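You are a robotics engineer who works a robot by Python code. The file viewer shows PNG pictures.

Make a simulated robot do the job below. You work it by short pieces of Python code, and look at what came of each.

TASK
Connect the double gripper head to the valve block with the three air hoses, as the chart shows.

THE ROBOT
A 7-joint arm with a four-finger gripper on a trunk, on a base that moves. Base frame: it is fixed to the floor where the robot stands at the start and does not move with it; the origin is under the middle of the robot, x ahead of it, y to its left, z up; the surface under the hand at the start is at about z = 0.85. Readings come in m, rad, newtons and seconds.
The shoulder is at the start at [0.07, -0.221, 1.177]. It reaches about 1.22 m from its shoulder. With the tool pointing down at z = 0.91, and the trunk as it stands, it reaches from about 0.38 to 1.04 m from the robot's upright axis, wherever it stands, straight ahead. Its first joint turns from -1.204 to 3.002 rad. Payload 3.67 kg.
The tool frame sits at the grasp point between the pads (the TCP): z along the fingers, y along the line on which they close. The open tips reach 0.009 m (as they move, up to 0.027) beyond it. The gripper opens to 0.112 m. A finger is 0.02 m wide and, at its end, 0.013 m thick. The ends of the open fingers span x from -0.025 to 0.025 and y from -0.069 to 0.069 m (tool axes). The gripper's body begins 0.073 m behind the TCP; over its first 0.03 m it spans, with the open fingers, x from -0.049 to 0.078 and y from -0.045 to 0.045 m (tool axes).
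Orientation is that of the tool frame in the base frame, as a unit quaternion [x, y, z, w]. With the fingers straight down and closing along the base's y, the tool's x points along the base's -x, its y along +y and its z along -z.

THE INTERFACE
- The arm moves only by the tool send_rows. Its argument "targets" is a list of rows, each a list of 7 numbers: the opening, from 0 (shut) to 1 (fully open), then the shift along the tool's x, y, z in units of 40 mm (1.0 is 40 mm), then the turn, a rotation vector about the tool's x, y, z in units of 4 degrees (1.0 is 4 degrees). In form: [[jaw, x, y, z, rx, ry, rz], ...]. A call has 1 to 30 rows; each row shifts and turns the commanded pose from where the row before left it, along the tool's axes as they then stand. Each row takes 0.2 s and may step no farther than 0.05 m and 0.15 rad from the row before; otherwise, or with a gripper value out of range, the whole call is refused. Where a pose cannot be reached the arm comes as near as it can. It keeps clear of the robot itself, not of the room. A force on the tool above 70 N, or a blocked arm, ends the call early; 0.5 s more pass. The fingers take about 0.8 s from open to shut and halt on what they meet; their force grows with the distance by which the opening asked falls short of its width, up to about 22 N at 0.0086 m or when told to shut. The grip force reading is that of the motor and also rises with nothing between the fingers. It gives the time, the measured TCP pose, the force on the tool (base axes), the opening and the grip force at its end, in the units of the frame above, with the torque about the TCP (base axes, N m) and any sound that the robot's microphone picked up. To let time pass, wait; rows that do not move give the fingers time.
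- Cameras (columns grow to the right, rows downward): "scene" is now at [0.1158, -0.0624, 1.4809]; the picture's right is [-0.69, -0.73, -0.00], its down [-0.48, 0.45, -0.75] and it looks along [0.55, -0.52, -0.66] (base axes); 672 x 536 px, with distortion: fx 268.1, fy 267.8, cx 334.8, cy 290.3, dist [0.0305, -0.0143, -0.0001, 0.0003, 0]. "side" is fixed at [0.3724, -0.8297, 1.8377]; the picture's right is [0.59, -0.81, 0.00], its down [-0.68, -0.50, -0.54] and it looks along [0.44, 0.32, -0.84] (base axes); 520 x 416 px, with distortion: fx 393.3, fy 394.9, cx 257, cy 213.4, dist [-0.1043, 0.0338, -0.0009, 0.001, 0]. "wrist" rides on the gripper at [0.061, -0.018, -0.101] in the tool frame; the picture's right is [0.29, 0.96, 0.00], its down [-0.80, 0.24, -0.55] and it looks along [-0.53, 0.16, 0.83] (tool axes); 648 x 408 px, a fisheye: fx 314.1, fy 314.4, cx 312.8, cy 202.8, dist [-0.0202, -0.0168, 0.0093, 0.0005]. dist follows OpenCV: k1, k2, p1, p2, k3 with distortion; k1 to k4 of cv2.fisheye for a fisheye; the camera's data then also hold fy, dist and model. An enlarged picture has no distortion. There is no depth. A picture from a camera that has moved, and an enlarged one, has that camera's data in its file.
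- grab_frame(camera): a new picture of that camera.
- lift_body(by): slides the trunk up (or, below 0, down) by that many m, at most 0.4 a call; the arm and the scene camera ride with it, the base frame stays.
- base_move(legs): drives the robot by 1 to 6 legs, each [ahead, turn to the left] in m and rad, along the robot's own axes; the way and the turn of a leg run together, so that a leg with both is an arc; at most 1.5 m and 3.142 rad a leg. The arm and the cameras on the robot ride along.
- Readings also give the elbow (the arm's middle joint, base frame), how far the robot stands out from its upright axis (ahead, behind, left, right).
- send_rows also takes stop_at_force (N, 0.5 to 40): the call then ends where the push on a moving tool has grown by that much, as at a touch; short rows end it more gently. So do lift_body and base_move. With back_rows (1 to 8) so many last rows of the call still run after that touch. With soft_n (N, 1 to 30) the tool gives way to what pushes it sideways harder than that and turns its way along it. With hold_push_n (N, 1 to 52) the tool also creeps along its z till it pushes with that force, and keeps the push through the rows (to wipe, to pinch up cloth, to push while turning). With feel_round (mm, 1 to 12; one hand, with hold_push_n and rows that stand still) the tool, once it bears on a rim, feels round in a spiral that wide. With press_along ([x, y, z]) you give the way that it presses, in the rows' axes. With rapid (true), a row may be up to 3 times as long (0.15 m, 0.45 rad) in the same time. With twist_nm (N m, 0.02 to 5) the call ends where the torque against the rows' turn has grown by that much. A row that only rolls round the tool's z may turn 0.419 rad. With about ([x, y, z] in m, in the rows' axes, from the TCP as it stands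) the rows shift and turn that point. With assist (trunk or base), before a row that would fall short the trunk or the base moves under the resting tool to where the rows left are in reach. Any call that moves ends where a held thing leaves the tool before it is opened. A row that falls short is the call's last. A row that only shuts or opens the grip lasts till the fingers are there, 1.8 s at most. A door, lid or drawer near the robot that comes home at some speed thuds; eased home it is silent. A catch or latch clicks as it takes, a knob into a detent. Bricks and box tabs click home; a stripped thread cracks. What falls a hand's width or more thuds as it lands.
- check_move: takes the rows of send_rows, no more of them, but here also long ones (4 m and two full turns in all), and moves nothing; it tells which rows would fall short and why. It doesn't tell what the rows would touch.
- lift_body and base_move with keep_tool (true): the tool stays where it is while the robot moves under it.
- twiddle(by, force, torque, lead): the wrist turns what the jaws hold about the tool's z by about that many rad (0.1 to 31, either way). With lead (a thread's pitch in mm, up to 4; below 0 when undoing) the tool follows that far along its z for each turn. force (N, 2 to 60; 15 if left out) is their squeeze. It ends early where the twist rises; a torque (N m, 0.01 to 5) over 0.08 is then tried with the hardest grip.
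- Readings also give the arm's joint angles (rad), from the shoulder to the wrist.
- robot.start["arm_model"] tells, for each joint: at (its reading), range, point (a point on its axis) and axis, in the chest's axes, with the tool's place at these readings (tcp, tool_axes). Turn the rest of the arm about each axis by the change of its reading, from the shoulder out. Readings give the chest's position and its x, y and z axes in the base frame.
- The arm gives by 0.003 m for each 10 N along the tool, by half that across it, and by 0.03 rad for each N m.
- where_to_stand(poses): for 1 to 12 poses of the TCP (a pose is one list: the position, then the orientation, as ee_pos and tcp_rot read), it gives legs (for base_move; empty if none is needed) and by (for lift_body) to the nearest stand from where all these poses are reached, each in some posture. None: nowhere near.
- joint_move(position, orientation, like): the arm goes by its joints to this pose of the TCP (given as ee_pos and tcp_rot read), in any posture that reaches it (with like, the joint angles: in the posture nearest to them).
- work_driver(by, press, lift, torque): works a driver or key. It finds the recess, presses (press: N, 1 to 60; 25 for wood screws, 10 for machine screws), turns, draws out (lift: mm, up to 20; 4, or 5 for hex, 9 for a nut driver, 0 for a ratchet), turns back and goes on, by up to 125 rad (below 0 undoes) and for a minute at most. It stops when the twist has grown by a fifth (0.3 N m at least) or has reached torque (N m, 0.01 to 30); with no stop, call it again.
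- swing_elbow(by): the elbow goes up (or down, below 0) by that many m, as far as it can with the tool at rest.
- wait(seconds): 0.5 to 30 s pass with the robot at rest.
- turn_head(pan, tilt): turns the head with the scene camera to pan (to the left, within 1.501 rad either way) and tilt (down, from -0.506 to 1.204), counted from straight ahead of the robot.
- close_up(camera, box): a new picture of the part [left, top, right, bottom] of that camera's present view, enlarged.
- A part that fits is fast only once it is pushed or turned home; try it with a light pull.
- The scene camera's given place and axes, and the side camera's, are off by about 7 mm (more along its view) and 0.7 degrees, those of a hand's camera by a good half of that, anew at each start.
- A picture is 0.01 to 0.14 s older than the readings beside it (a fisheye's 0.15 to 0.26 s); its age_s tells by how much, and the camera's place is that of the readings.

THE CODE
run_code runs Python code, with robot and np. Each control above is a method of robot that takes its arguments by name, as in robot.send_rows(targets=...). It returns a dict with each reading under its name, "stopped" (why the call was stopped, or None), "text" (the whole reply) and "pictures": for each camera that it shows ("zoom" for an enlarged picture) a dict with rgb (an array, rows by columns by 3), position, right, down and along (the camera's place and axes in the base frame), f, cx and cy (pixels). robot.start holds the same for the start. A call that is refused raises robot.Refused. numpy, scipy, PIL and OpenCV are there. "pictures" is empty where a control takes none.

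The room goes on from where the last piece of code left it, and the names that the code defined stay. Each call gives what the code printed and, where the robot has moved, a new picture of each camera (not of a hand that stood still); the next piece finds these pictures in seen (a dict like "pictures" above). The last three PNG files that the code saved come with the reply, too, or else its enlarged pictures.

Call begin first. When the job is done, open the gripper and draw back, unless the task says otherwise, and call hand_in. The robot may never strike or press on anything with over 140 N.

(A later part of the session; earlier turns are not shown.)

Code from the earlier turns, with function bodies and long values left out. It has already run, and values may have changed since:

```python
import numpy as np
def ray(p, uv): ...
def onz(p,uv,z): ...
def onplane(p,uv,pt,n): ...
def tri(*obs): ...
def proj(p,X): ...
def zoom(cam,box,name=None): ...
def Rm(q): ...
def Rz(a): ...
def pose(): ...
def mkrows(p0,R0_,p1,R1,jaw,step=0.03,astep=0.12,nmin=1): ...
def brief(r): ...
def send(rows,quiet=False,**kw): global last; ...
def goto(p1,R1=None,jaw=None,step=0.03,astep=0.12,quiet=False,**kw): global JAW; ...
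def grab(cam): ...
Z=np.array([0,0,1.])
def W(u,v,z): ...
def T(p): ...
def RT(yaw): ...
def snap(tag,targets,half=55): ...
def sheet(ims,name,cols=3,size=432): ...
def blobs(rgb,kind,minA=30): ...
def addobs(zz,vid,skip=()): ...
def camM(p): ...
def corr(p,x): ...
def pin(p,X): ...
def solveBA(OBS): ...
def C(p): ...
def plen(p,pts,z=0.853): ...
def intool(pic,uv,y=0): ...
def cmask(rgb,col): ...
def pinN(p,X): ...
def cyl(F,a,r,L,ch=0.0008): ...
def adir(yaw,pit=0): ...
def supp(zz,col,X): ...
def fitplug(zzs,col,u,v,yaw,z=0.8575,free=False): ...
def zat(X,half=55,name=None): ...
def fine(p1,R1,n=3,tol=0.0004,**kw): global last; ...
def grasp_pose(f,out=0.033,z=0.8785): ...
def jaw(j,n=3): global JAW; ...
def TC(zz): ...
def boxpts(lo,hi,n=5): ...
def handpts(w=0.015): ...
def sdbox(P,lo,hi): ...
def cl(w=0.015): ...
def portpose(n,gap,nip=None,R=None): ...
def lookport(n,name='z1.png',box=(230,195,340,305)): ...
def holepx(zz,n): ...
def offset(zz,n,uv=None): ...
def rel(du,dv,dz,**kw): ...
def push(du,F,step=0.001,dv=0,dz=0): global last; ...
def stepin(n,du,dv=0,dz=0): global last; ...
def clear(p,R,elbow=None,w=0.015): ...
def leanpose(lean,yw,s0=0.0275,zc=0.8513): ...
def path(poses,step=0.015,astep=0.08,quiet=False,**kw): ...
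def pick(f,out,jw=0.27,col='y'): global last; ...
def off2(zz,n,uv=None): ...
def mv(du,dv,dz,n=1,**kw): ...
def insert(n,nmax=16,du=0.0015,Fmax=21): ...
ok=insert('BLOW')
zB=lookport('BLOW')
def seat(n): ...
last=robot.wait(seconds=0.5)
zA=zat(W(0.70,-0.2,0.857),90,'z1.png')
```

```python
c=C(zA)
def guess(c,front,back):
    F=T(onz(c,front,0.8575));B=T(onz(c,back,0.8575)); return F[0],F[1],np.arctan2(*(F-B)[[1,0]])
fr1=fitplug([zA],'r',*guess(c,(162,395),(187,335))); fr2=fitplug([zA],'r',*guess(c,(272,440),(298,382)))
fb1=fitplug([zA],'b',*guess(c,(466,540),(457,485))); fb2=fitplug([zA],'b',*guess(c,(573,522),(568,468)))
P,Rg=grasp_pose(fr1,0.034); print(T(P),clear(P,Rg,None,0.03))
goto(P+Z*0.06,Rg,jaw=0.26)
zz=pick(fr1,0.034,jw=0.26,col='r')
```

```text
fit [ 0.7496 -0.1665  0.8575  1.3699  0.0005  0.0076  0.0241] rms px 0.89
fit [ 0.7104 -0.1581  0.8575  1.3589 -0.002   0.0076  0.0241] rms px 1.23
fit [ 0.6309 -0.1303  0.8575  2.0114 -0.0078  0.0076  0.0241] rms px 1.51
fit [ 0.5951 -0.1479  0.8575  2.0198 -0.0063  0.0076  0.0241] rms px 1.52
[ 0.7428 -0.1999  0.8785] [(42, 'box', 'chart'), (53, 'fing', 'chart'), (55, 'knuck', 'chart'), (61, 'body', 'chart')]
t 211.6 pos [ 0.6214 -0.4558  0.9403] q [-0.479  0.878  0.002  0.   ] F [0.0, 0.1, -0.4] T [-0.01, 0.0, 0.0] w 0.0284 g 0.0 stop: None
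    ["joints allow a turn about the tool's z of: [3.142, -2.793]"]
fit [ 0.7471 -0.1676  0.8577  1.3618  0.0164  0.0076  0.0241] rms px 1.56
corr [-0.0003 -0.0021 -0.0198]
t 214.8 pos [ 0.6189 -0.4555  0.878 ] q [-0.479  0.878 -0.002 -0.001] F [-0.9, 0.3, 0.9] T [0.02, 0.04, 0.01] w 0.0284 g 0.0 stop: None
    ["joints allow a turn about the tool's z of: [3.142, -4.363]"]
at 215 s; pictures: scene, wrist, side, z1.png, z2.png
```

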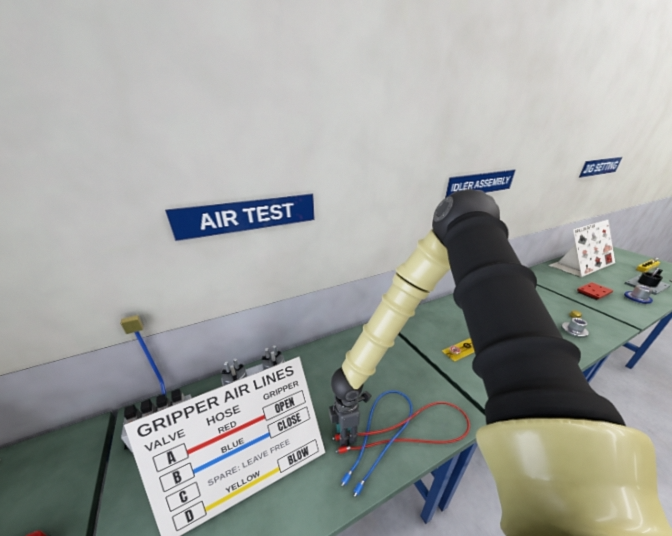

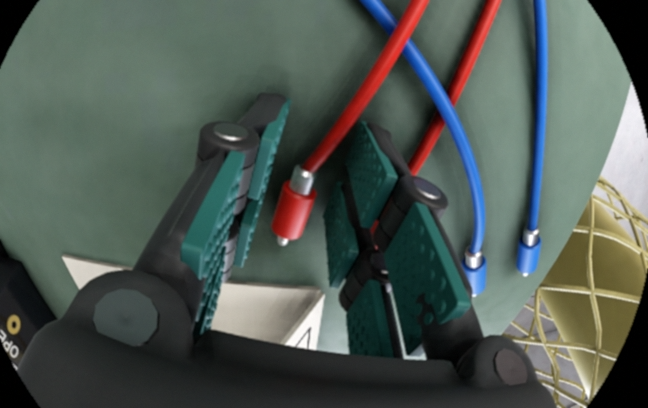

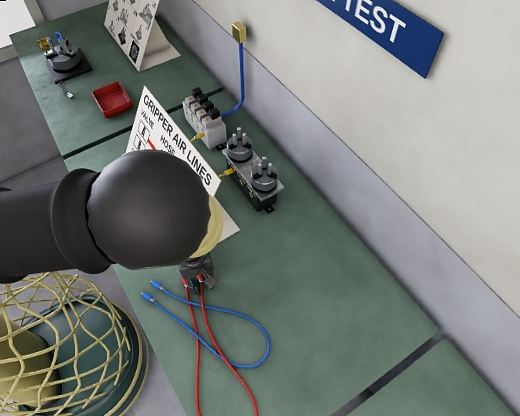

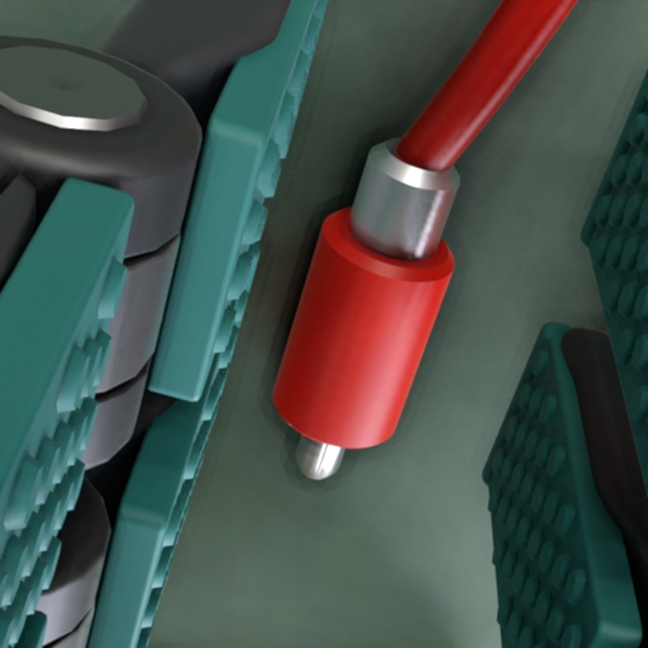

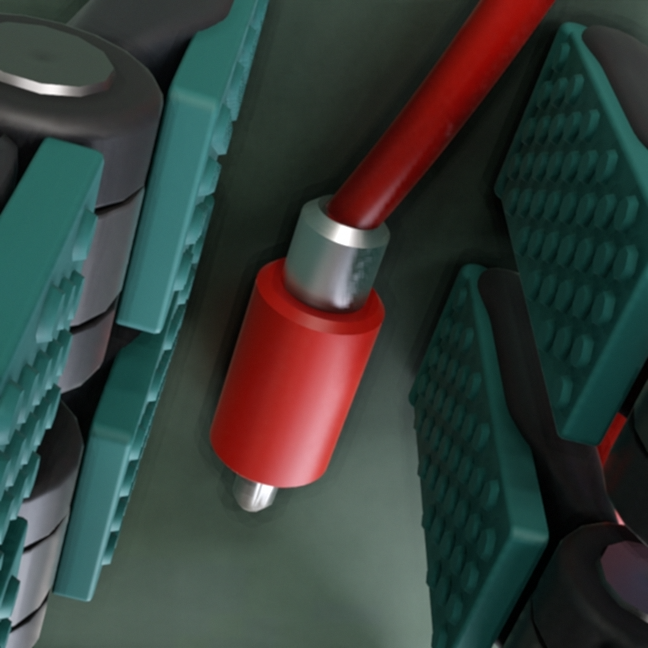

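```python
jaw(0.17,2); jaw(0.0,4)
goto(W(0.745,-0.215,0.98),RT(1.3),step=0.012)
ap=np.array([0.65,-0.60])
poses=[]
for a,r_,yaw in [(1.1,0.40,1.2),(0.9,0.405,1.05),(0.7,0.41,0.9),(0.5,0.42,0.8)]:
    q=ap+r_*np.array([np.cos(a),np.sin(a)]); poses.append((W(q[0],q[1],0.98),RT(yaw)))
    print(q)
path(poses,step=0.015); cl()
last=robot.turn_head(pan=-0.6,tilt=0.85)
```

```text
t 215.6 pos [ 0.6198 -0.4556  0.8778] q [-0.479  0.878 -0.002 -0.001] F [0.7, 0.2, 1.2] T [0.01, -0.02, -0.01] w 0.0187 g 0.0 stop: None
    ['mean force: [-0.14, 0.12, 0.39]', "joints allow a turn about the tool's z of: [3.142, -4.363]"]
t 216.8 pos [ 0.6189 -0.4551  0.8769] q [-0.479  0.878 -0.001  0.   ] F [1.1, -0.2, 1.1] T [0.0, -0.04, -0.02] w 0.0151 g 22.8 stop: None
    ['mean force: [0.22, -0.01, 0.58]', "joints allow a turn about the tool's z of: [3.142, -4.363]"]
t 219.2 pos [ 0.6171 -0.4698  0.9799] q [-0.449  0.893  0.001  0.   ] F [0.6, 0.0, 0.4] T [-0.03, 0.0, 0.0] w 0.0151 g 21.8 stop: None
    ["joints allow a turn about the tool's z of: [5.76, -2.793]"]
[ 0.8314 -0.2435]
[ 0.9018 -0.2828]
[ 0.9636 -0.3359]
[ 1.0186 -0.3986]
t 224.7 pos [ 0.8077 -0.7417  0.9799] q [-0.213  0.977 -0.003  0.002] F [-0.4, -0.1, -1.1] T [-0.04, -0.01, -0.03] w 0.0151 g 22.0 stop: None
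    ["joints allow a turn about the tool's z of: [4.712, -2.443]"]
at [ 1.0209 -0.4005  0.9799] clear [(247, 'knuck', 'plate'), (250, 'knuck', 'chuckR'), (254, 'body', 'chuckR'), (258, 'fing', 'plate')] elbow [ 0.6392 -0.4567  1.4955]
at 226 s; pictures: scene, wrist, side
```

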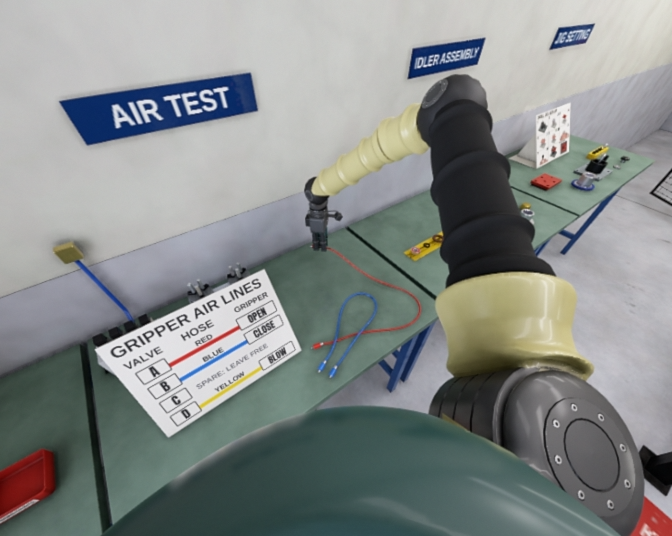

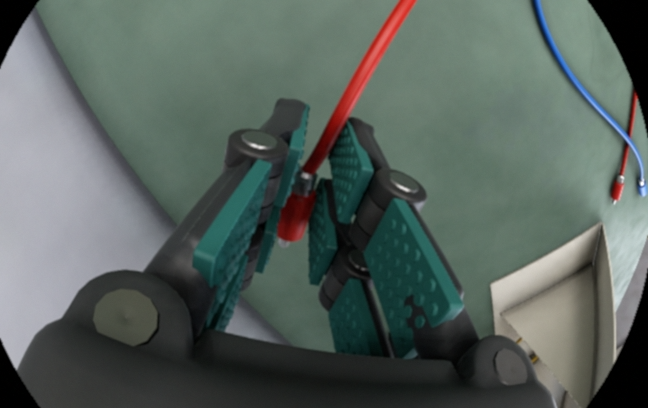

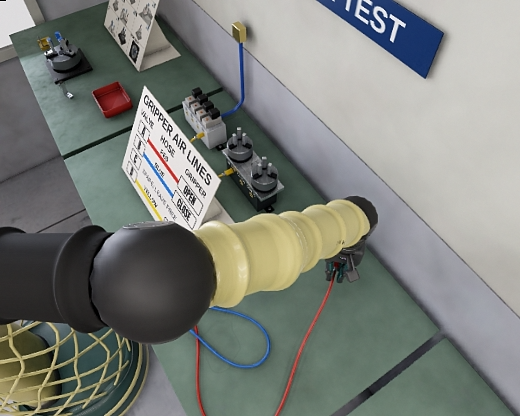

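```python
goto(W(1.04,-0.425,0.89),RT(0.5),step=0.012)
goto(W(1.04,-0.425,0.8775),RT(0.5),step=0.003,stop_at_force=2.5)
jaw(0.16,2); jaw(0.3,3)
goto(pose()[0]+Z*0.08,step=0.015)
zoom('wrist',[200,0,440,240],'z1.png')
print(fb1)
P,Rg=grasp_pose(fb1,0.034); print(T(P))
p0,Rc=pose()
print(robot.check_move(targets=mkrows(p0,Rc,W(0.8,-0.3,1.02),RT(1.3),0.3,step=0.05,astep=0.15)+mkrows(W(0.8,-0.3,1.02),RT(1.3),P+Z*0.06,Rg,0.3,step=0.05,astep=0.15)+mkrows(P+Z*0.06,Rg,P,Rg,0.3,step=0.05))['text'])
```

```text
t 228.0 pos [ 0.8164 -0.7701  0.8923] q [-0.066  0.998 -0.001 -0.001] F [0.5, 0.4, 0.4] T [0.01, -0.02, -0.01] w 0.0151 g 21.7 stop: None
    ["joints allow a turn about the tool's z of: [4.363, -2.618]"]
t 229.8 pos [ 0.8149 -0.771   0.8773] q [-0.064  0.998  0.002  0.003] F [0.5, 0.4, -1.0] T [0.03, -0.01, 0.01] w 0.0151 g 21.7 stop: stopped in row 5: the force on the tool changed by as much as was asked; the commanded pose now lies on the row's line, as far along as the tool got
    ["joints allow a turn about the tool's z of: [4.363, -2.618]", "stopped in row 5: the force on the tool changed by as much as was asked; the commanded pose now lies on the row's line, as far along as the tool got"]
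t 230.6 pos [ 0.8152 -0.7712  0.878 ] q [-0.064  0.998  0.001  0.002] F [-1.0, -0.5, 1.0] T [-0.01, 0.02, 0.01] w 0.0175 g 0.1 stop: None
    ['mean force: [0.02, -0.15, 0.72]', "joints allow a turn about the tool's z of: [4.363, -2.618]"]
t 231.6 pos [ 0.8157 -0.7713  0.8777] q [-0.064  0.998  0.002  0.002] F [0.0, 0.0, 0.3] T [-0.04, 0.0, -0.01] w 0.0337 g 0.1 stop: None
    ['mean force: [0.07, 0.02, 0.41]', "joints allow a turn about the tool's z of: [4.363, -2.618]"]
t 233.3 pos [ 0.8156 -0.7706  0.9573] q [-0.064  0.998  0.002  0.002] F [0.2, 0.8, 0.7] T [0.04, 0.03, -0.01] w 0.0337 g 0.1 stop: None
    ["joints allow a turn about the tool's z of: [4.363, -2.793]"]
[ 0.6309 -0.1303  0.8575  2.0114 -0.0078  0.0076  0.0241]
[ 0.6454 -0.1611  0.8785]
every row is in reach
at 233 s; pictures: scene, wrist, side, z1.png
```

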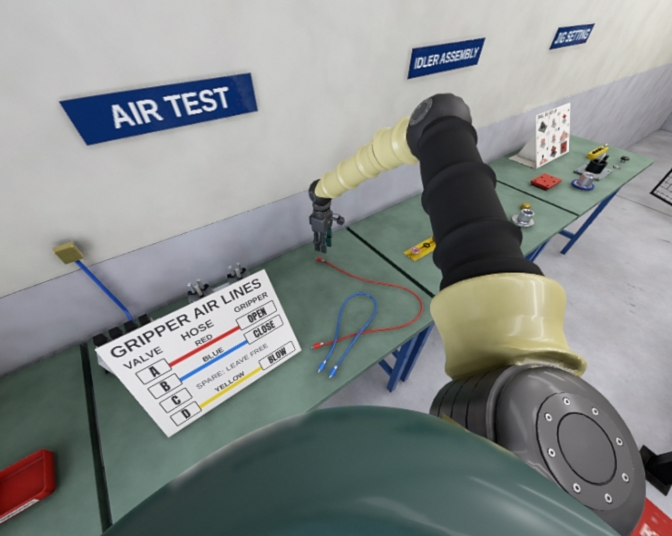

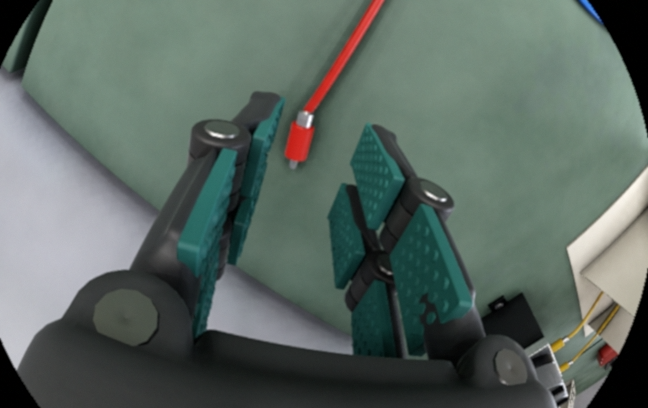

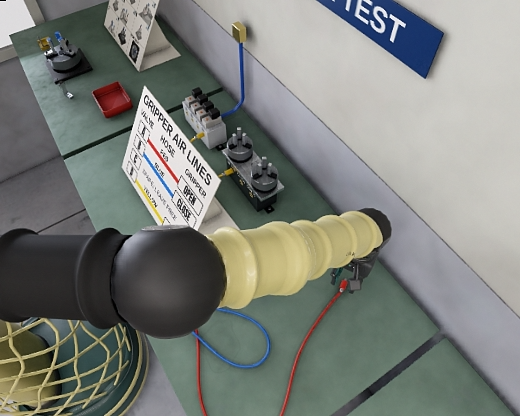

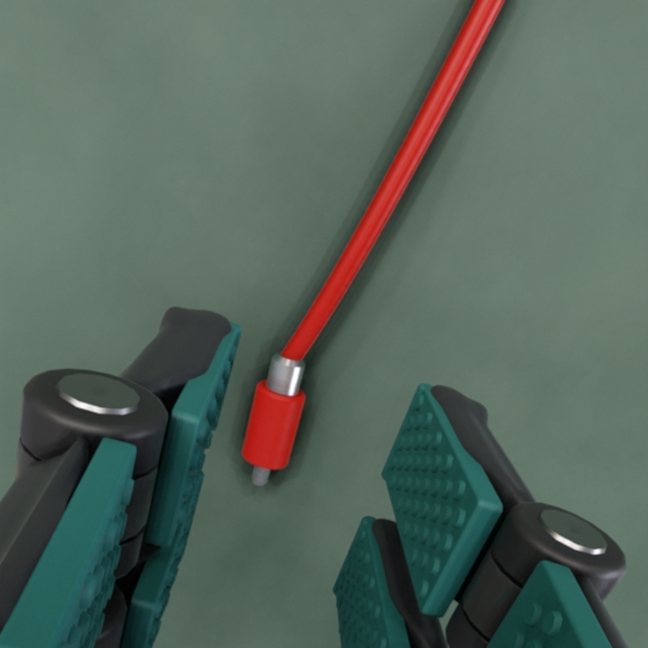

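```python
path([(W(0.8,-0.3,1.02),RT(1.3)),(P+Z*0.06,Rg)],step=0.03,astep=0.12); cl(0.03)
print(last['joint angles'])
last=robot.wait(seconds=0.5)
zq=zat(W(0.62,-0.16,0.857),80,'z0.png')
fb1=fitplug([zq],'b',*fb1[[0,1,3]])
zz=pick(fb1,0.034,jw=0.25,col='b')
```

```text
t 237.5 pos [ 0.544  -0.3851  0.9363] q [ 0.734 -0.68  -0.001  0.002] F [0.1, -0.2, -0.7] T [-0.01, -0.05, 0.0] w 0.0337 g 0.0 stop: None
    ["joints allow a turn about the tool's z of: [3.665, -3.665]"]
at [ 0.6463 -0.163   0.9363] clear [(85, 'fing', 'chart'), (91, 'knuck', 'chart'), (114, 'body', 'chart'), (132, 'cam', 'chart')] elbow [ 0.6317 -0.4383  1.5542]
[2.093, 0.641, 0.305, 2.367, -1.991, -0.644, -0.374]
fit [ 0.6305 -0.1327  0.8577  2.0302  0.0086  0.0076  0.0241] rms px 1.22
fit [ 0.6304 -0.1325  0.8578  2.0301  0.0249  0.0076  0.0241] rms px 2.02
corr [ 0.0006  0.0001 -0.0213]
t 241.2 pos [ 0.5411 -0.3843  0.879 ] q [ 0.74  -0.673 -0.003  0.002] F [-0.7, 0.2, 0.5] T [0.01, -0.04, 0.0] w 0.0276 g 0.0 stop: None
    ["joints allow a turn about the tool's z of: [3.665, -3.665]"]
at 241 s; pictures: scene, wrist, side, z0.png, z1.png, z2.png
```

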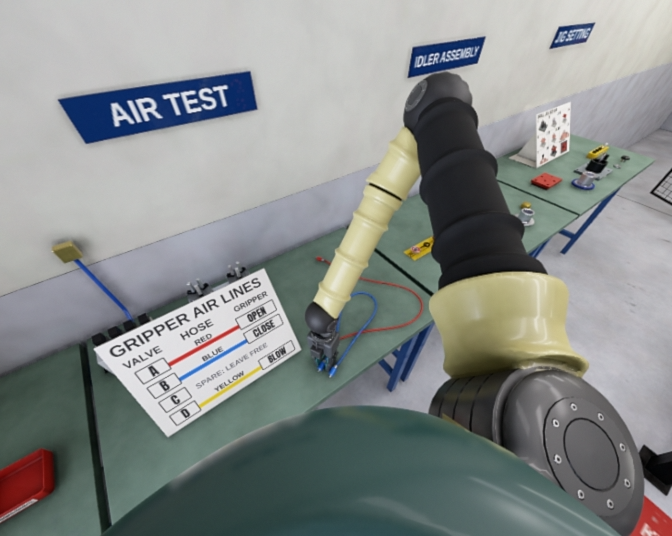

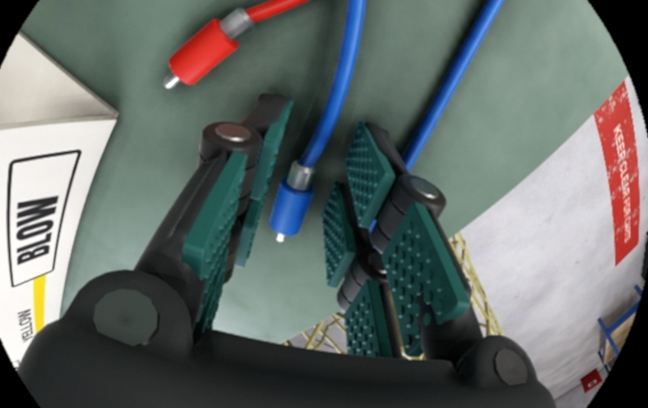

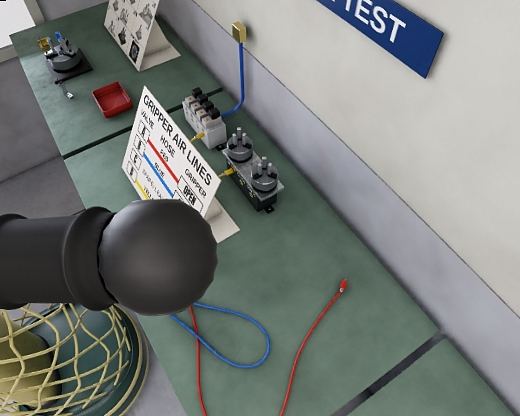

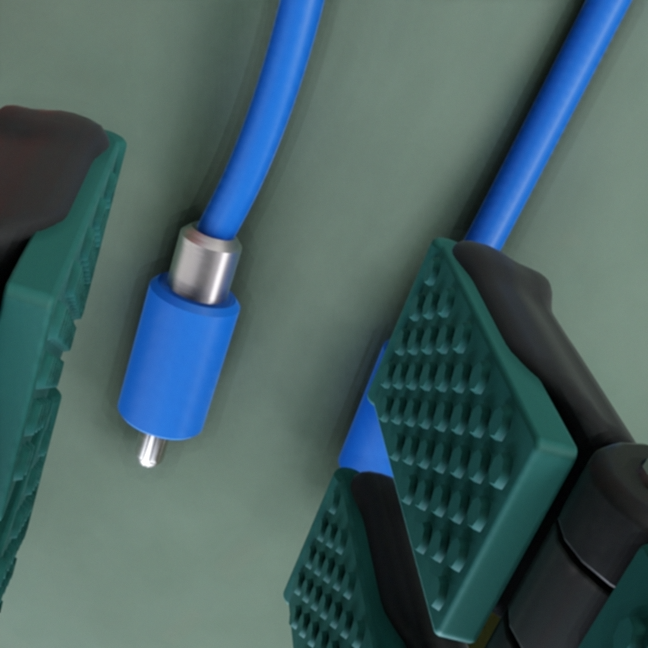

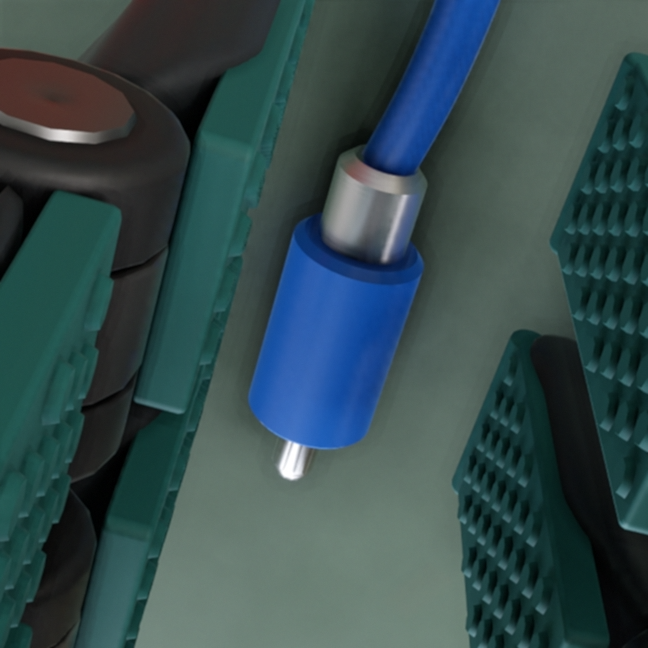

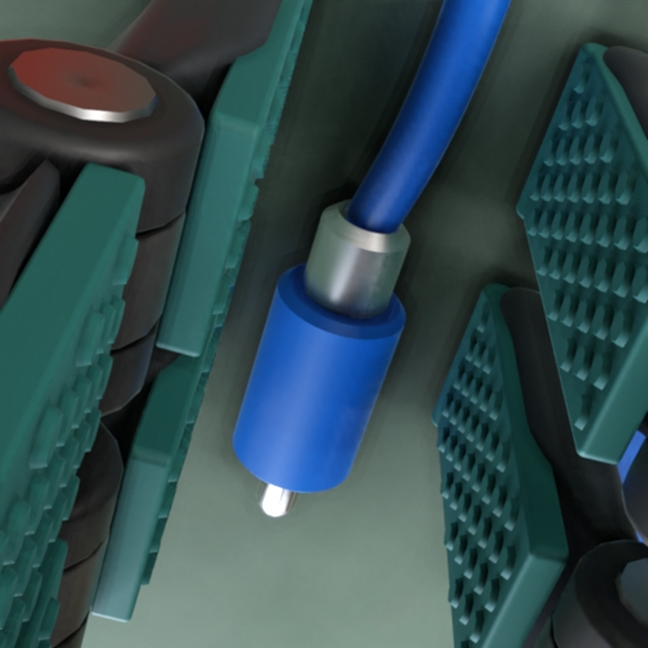

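```python
jaw(0.17,2); jaw(0.0,4)
zg=zoom('wrist',[235,150,355,270],'z1.png'); zgrip=pose()[0][2]
path([(W(0.66,-0.18,0.95),RT(2.0)),(W(0.72,-0.24,1.1),RT(1.9)),(W(0.74,-0.27,1.25),RT(1.8))],step=0.012); cl()
last=robot.wait(seconds=1)
zg2=zoom('wrist',[235,150,355,270],'z2.png')
```

```text
t 241.9 pos [ 0.5418 -0.3827  0.879 ] q [ 0.74  -0.673  0.001  0.003] F [0.1, 0.1, -0.5] T [-0.02, 0.01, -0.02] w 0.0183 g 0.1 stop: None
    ['mean force: [0.02, 0.33, 0.03]', "joints allow a turn about the tool's z of: [3.665, -3.665]"]
t 243.1 pos [ 0.5418 -0.3832  0.8786] q [ 0.74  -0.673  0.001  0.003] F [0.0, 0.2, -0.7] T [0.04, 0.01, -0.01] w 0.0146 g 21.9 stop: None
    ['mean force: [-0.1, 0.14, -0.35]', "joints allow a turn about the tool's z of: [3.665, -3.665]"]
t 251.2 pos [ 0.5934 -0.5201  1.25  ] q [-0.657  0.754  0.002  0.002] F [1.1, 0.7, 0.1] T [0.02, 0.02, -0.03] w 0.0146 g 22.1 stop: None
    ["joints allow a turn about the tool's z of: [5.061, -1.92]"]
at [ 0.741  -0.2711  1.25  ] clear [(207, 'fing', 'chart'), (215, 'knuck', 'chart'), (258, 'body', 'chart'), (271, 'box', 'chart')] elbow [ 0.3911 -0.5098  1.7082]
at 253 s; pictures: scene, wrist, side, z1.png, z2.png
```

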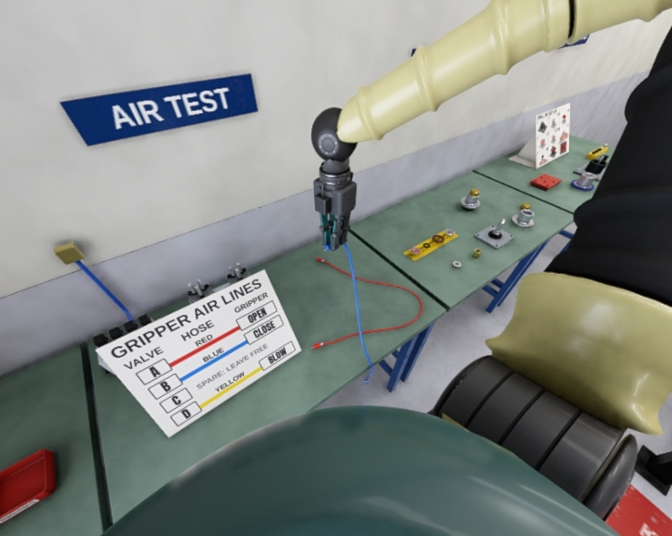

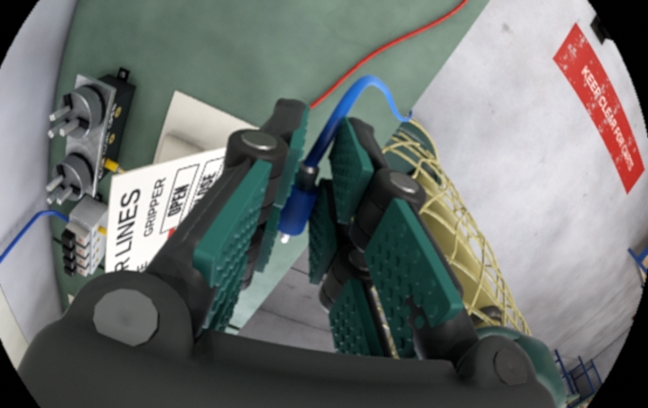

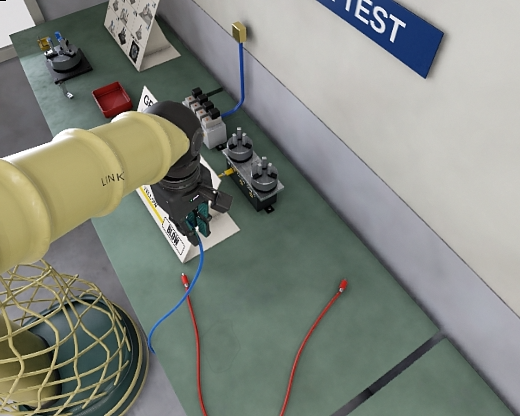

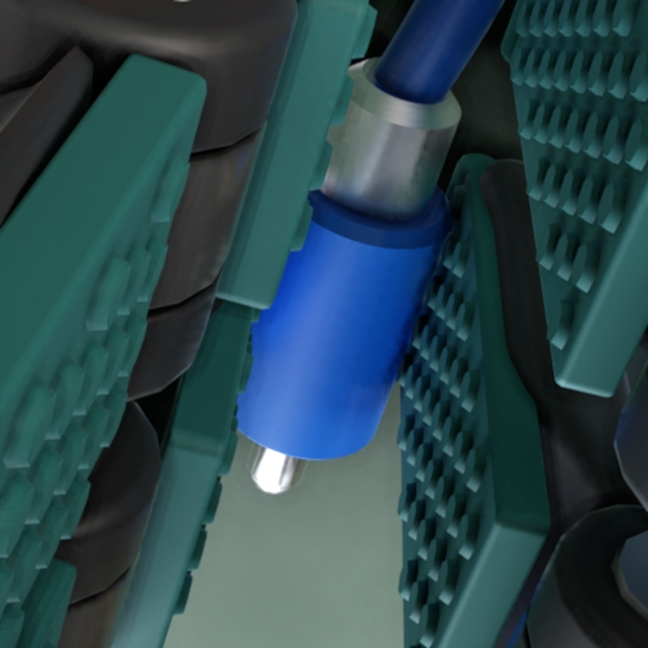

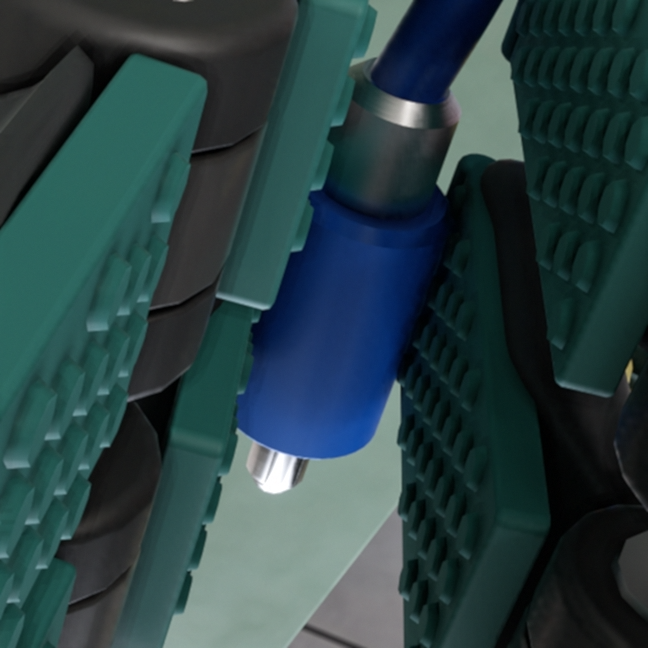

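```python
def chk(poses,jw=0):
    p0,Rc=pose();rows=[]
    for p1,R1 in poses:
        rows+=mkrows(p0,Rc,p1,R1,jw,0.1,0.3); p0,Rc=np.array(p1),R1
    print(len(rows),robot.check_move(targets=rows)['text'])
zoom('scene',[320,300,420,400],'z1.png')
print(T(tri((seen['scene'],(366,383)),(C(seen['wrist']),(411,111)))[0]))
chk([(W(0.63,-0.26,1.4),RT(1.7)),(W(0.61,-0.26,1.65),RT(1.57))])
chk([(W(0.63,-0.26,1.4),RT(1.7)),(W(0.61,-0.26,1.65),RT(1.57)),(W(0.92,-0.28,1.65),RT(1.57))])
```

```text
[ 0.5331 -0.2637  0.7849]
5 every row is in reach
9 every row is in reach
at 257 s; pictures: scene, wrist, side, z1.png
```

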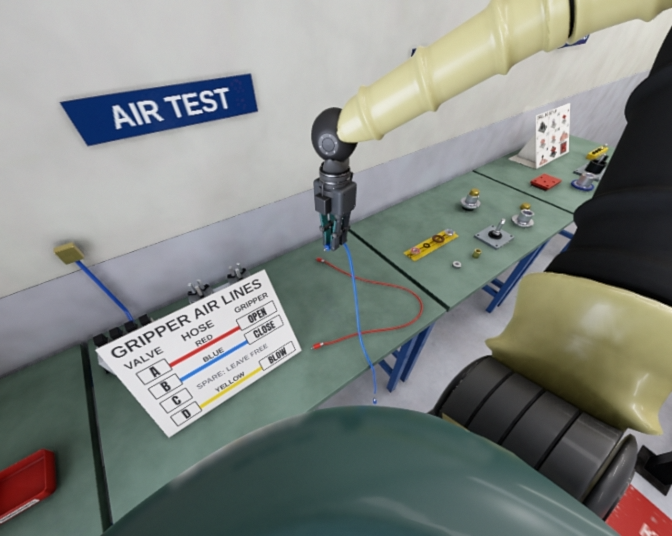

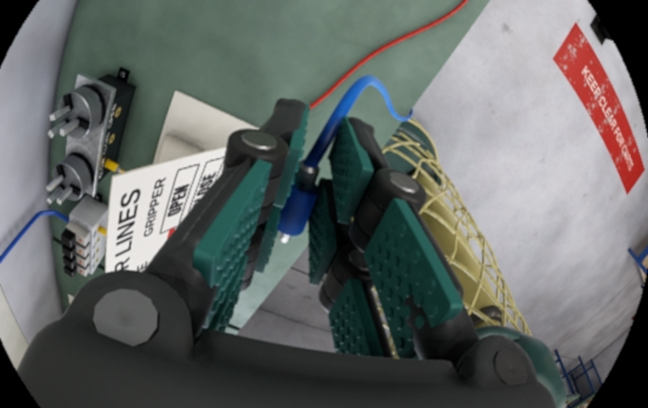

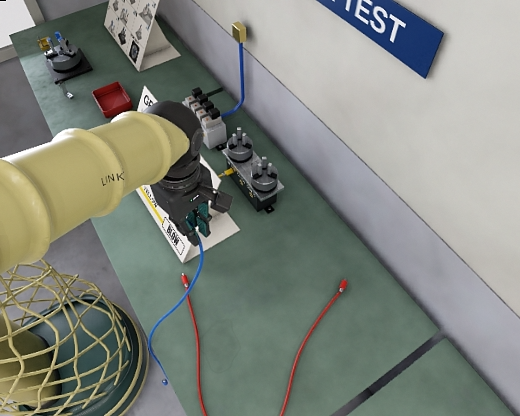

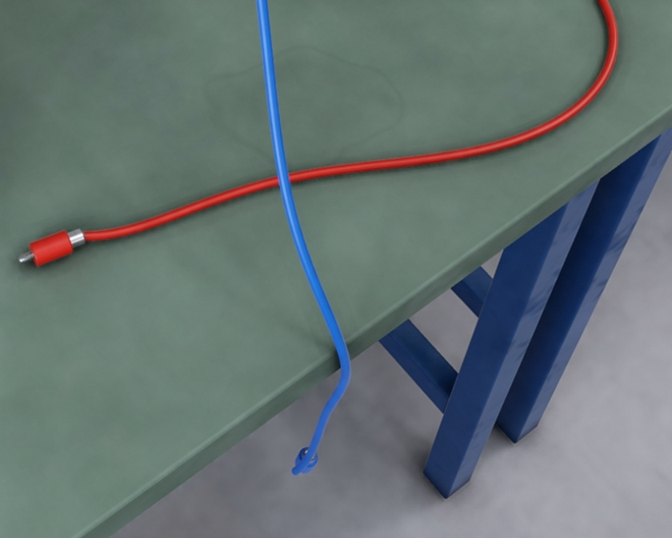

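```python
path([(W(0.62,-0.25,1.33),RT(1.7))],step=0.01)
path([(W(0.59,-0.25,1.5),RT(1.6)),(W(0.60,-0.25,1.66),RT(1.57))],step=0.012,stop_at_force=4)
last=robot.wait(seconds=3); brief(last); print(last['joint angles'],T(last['elbow']))
```

```text
t 263.5 pos [ 0.4887 -0.4566  1.3277] q [-0.616  0.788 -0.001  0.   ] F [0.5, 0.2, -0.7] T [0.0, 0.03, 0.0] w 0.0146 g 21.8 stop: None
    ["joints allow a turn about the tool's z of: [3.665, -2.269]"]
t 277.6 pos [ 0.4697 -0.4484  1.6615] q [-0.567  0.824 -0.001 -0.002] F [0.0, 0.4, -1.0] T [-0.04, -0.03, -0.01] w 0.0146 g 21.8 stop: None
    ["joints allow a turn about the tool's z of: [3.665, -2.269]"]
t 280.8 pos [ 0.4696 -0.4508  1.6612] q [-0.567  0.824 -0.001 -0.002] F [0.5, -0.4, -0.7] T [0.01, -0.01, 0.0] w 0.0146 g 21.9 stop: None
    ['mean force: [-0.1, 0.06, -0.56]']
[2.934, 1.054, 1.077, 1.948, -0.71, -2.016, -0.661] [ 0.3248 -0.5659  1.6517]
at 281 s; pictures: scene, wrist, side
```

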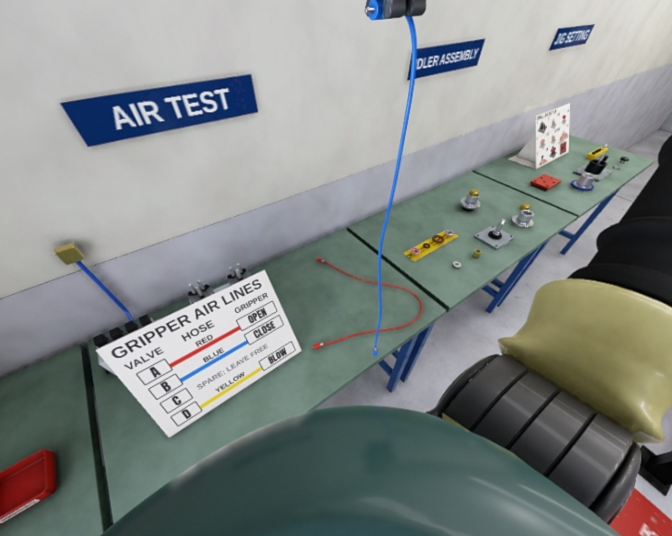

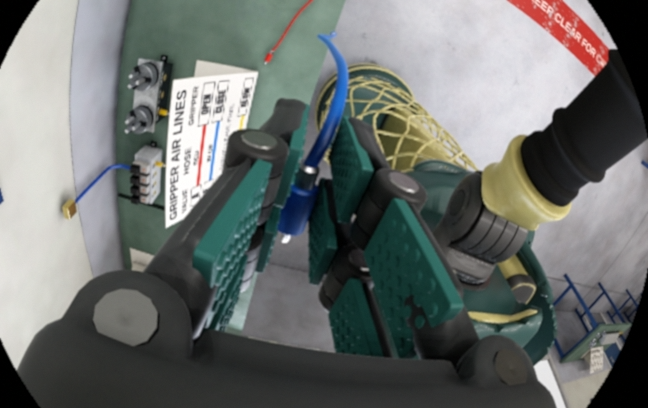

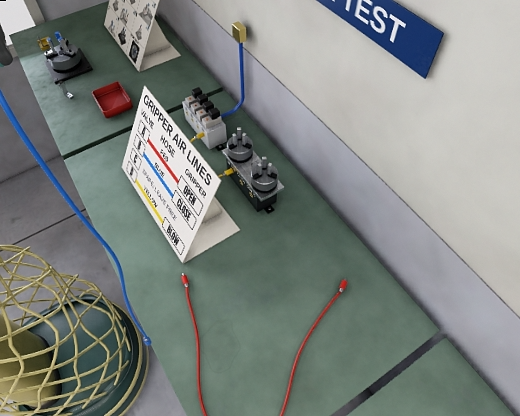

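```python
X,e=tri((seen['scene'],(375,353)),(seen['side'],(148,344))); print(T(X),e)
path([(W(0.75,-0.28,1.66),RT(1.57)),(W(0.92,-0.31,1.65),RT(1.57))],step=0.008)
last=robot.wait(seconds=4); brief(last); print(last['joint angles'],T(last['elbow']))
```

```text
[ 0.5615 -0.2991  0.9035] [0.0057, 0.0057]
t 291.8 pos [ 0.7476 -0.622   1.6488] q [-0.564  0.826  0.     0.001] F [0.0, 0.1, -0.8] T [0.0, -0.01, -0.05] w 0.0146 g 21.8 stop: None
    ["joints allow a turn about the tool's z of: [5.236, -1.92]"]
t 295.9 pos [ 0.748  -0.6221  1.6486] q [-0.564  0.826  0.     0.001] F [0.4, -0.3, 0.2] T [0.0, -0.02, -0.01] w 0.0146 g 22.1 stop: None
    ['mean force: [0.02, -0.05, -0.51]']
[2.564, 0.723, 0.927, 1.272, -0.935, -1.868, -1.175] [ 0.492  -0.4533  1.7045]
at 296 s; pictures: scene, wrist, side
```

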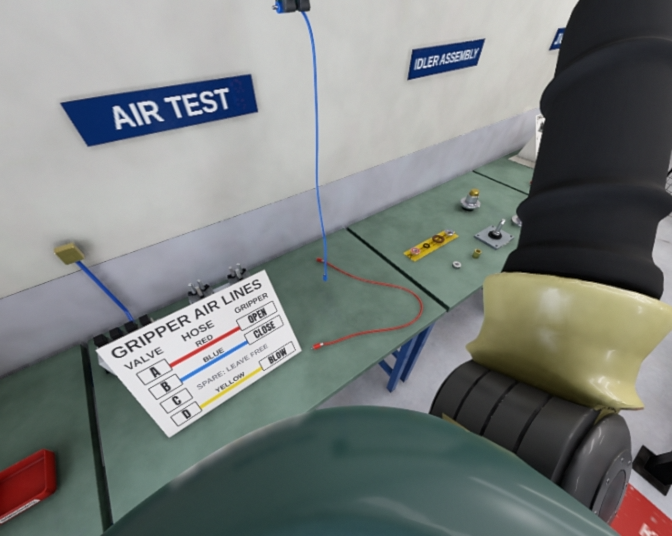

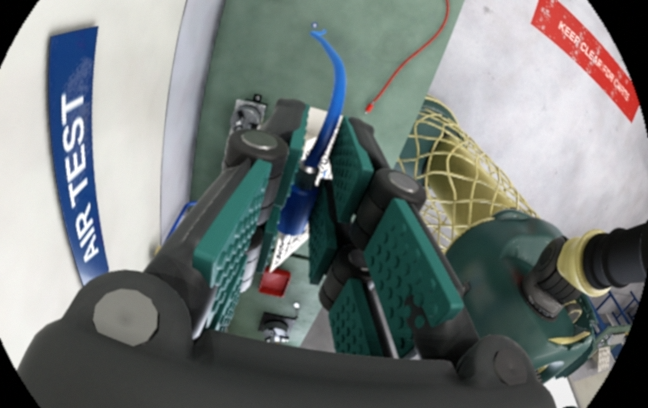

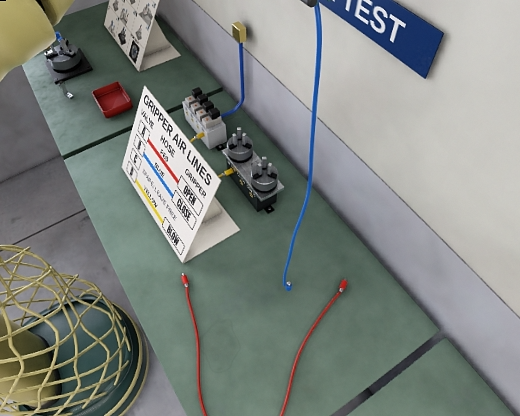

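```python
Rv=RT(np.pi/2)
ps=[(W(0.935,-0.22,1.60),Rv),(W(0.945,-0.10,1.54),Rv),(W(0.95,0.02,1.46),Rv),(W(0.95,0.13,1.35),Rv)]
chk(ps+[(W(0.95,0.22,1.23),Rv),(W(0.945,0.29,1.1),Rv),(W(0.94,0.33,1.0),Rv),(W(0.94,0.35,0.96),RT(0)),(W(0.96,0.32,0.92),RT(0))])
path(ps,step=0.012); cl()
last=robot.wait(seconds=1); print(last['joint angles'])
zoom('side',[190,120,350,310],'z1.png')
```

```text
21 every row is in reach
t 310.0 pos [ 0.9297 -0.2193  1.3489] q [-0.564  0.826  0.001  0.001] F [0.4, -0.6, -0.5] T [-0.01, -0.03, 0.02] w 0.0146 g 21.9 stop: None
    ["joints allow a turn about the tool's z of: [3.491, -2.618]"]
at [0.9462 0.1308 1.3489] clear [(213, 'fing', 'chart'), (245, 'knuck', 'chart'), (291, 'fing', 'jawL'), (307, 'body', 'chart')] elbow [ 0.6581 -0.2353  1.6859]
[2.26, 0.257, 0.979, 1.555, -0.869, -1.278, -0.595]
at 311 s; pictures: scene, wrist, side, z1.png
```

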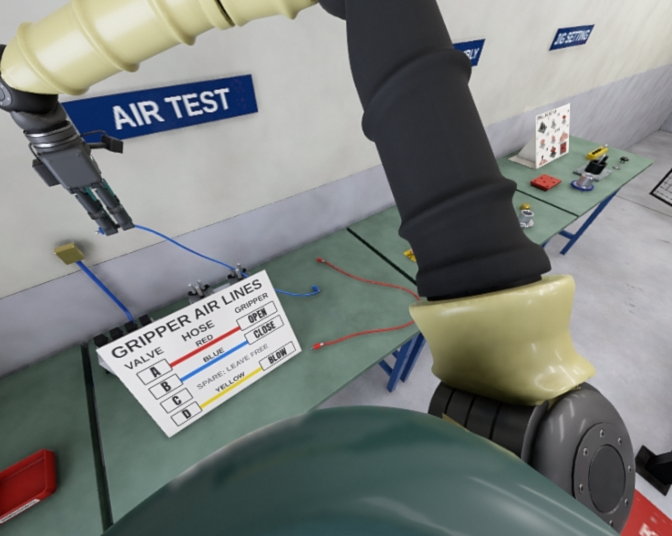

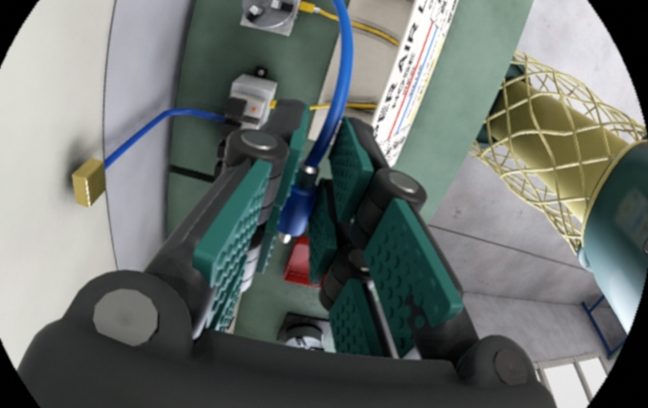

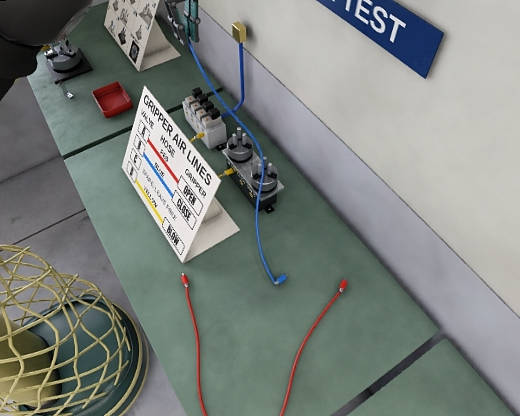

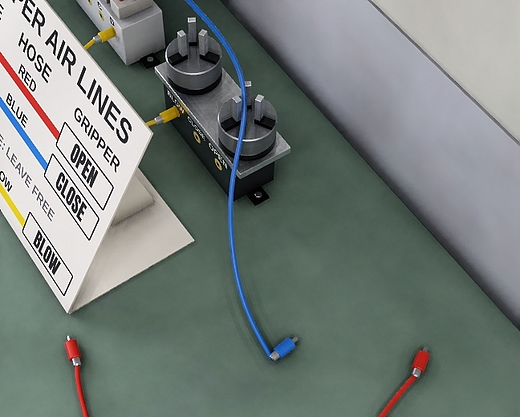

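```python
path([(W(0.95,0.22,1.23),Rv),(W(0.945,0.29,1.11),Rv)],step=0.012); cl()
path([(W(0.94,0.33,1.0),Rv)],step=0.012,stop_at_force=5); cl()
print(last['joint angles'])
for u,v,z,yaw in [(0.935,0.34,0.97,1.57),(0.935,0.345,0.95,1.2),(0.935,0.345,0.94,0.8),(0.938,0.345,0.93,0.4),(0.944,0.34,0.925,0),(0.944,0.32,0.921,0),(0.96,0.32,0.921,0)]:
    print((u,v,z,yaw),clear(W(u,v,z),RT(yaw),np.array(last['elbow'])+Z*(z-1.0)*0.6))
zoom('side',[170,80,350,300],'z1.png')
```

```text
t 317.0 pos [ 0.9868 -0.0708  1.1092] q [-0.565  0.825 -0.001  0.   ] F [-0.6, -0.2, -0.3] T [0.01, -0.02, 0.0] w 0.0146 g 21.7 stop: None
    ["joints allow a turn about the tool's z of: [2.618, -2.618]"]
at [0.9459 0.2899 1.1092] clear [(40, 'knuck', 'chart'), (59, 'fing', 'chart'), (74, 'body', 'chart'), (96, 'box', 'chart')] elbow [ 0.7385 -0.0789  1.5598]
t 322.2 pos [ 0.9956 -0.0324  1.0004] q [-0.564  0.826  0.004  0.001] F [-0.4, -0.1, 0.2] T [-0.03, 0.0, -0.01] w 0.0146 g 22.5 stop: None
    ["joints allow a turn about the tool's z of: [3.665, -2.618]"]
at [0.9403 0.3289 1.0004] clear [(29, 'body', 'chart'), (40, 'fing', 'pilot'), (45, 'knuck', 'coil'), (50, 'fing', 'valve')] elbow [ 0.7568 -0.0287  1.4851]
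[1.829, -0.155, 0.848, 1.3, -1.019, -0.953, -0.405]
(0.935, 0.34, 0.97, 1.57) [(24, 'body', 'chart'), (30, 'knuck', 'pilot'), (38, 'fing', 'valve'), (41, 'fl', 'chart')]
(0.935, 0.345, 0.95, 1.2) [(16, 'knuck', 'pilot'), (27, 'knuck', 'valve'), (30, 'fing', 'valve'), (35, 'fing', 'pilot')]
(0.935, 0.345, 0.94, 0.8) [(15, 'knuck', 'pilot'), (18, 'knuck', 'valve'), (26, 'fing', 'valve'), (30, 'cam', 'chart')]
(0.938, 0.345, 0.93, 0.4) [(15, 'knuck', 'valve'), (20, 'knuck', 'pilot'), (22, 'cam', 'chart'), (24, 'fing', 'valve')]
(0.944, 0.34, 0.925, 0) [(22, 'knuck', 'valve'), (24, 'cam', 'chart'), (24, 'fing', 'valve'), (27, 'knuck', 'pilot')]
(0.944, 0.32, 0.921, 0) [(22, 'knuck', 'valve'), (24, 'fing', 'valve'), (25, 'cam', 'chart'), (27, 'knuck', 'pilot')]
(0.96, 0.32, 0.921, 0) [(6, 'knuck', 'valve'), (8, 'fing', 'valve'), (11, 'knuck', 'pilot'), (13, 'fing', 'pilot')]
at 322 s; pictures: scene, wrist, side, z1.png
```

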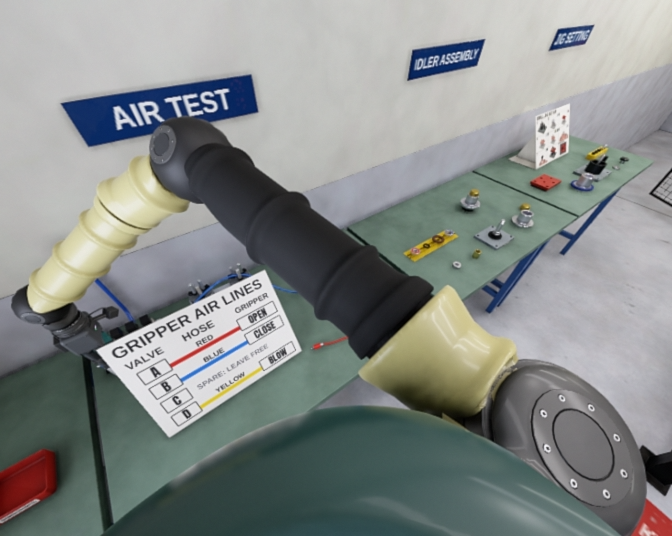

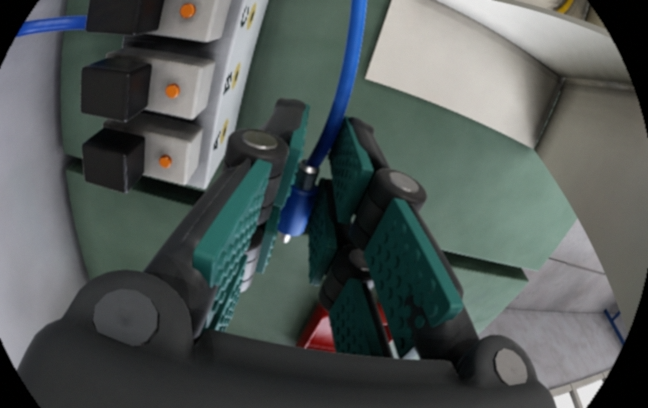

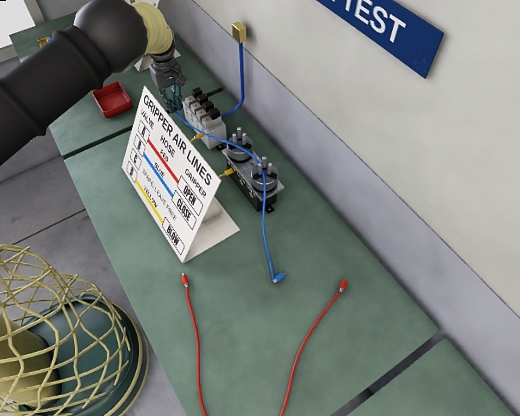

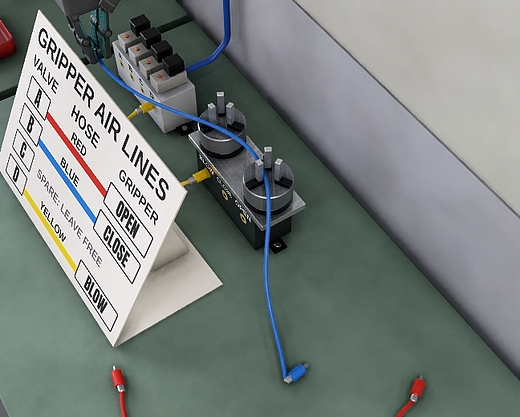

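```python
z1=zoom('side',[215,120,295,215],'z1.png')
z2=zoom('scene',[175,245,275,315],'z2.png')
```

```text
at 322 s; pictures: z1.png, z2.png
```

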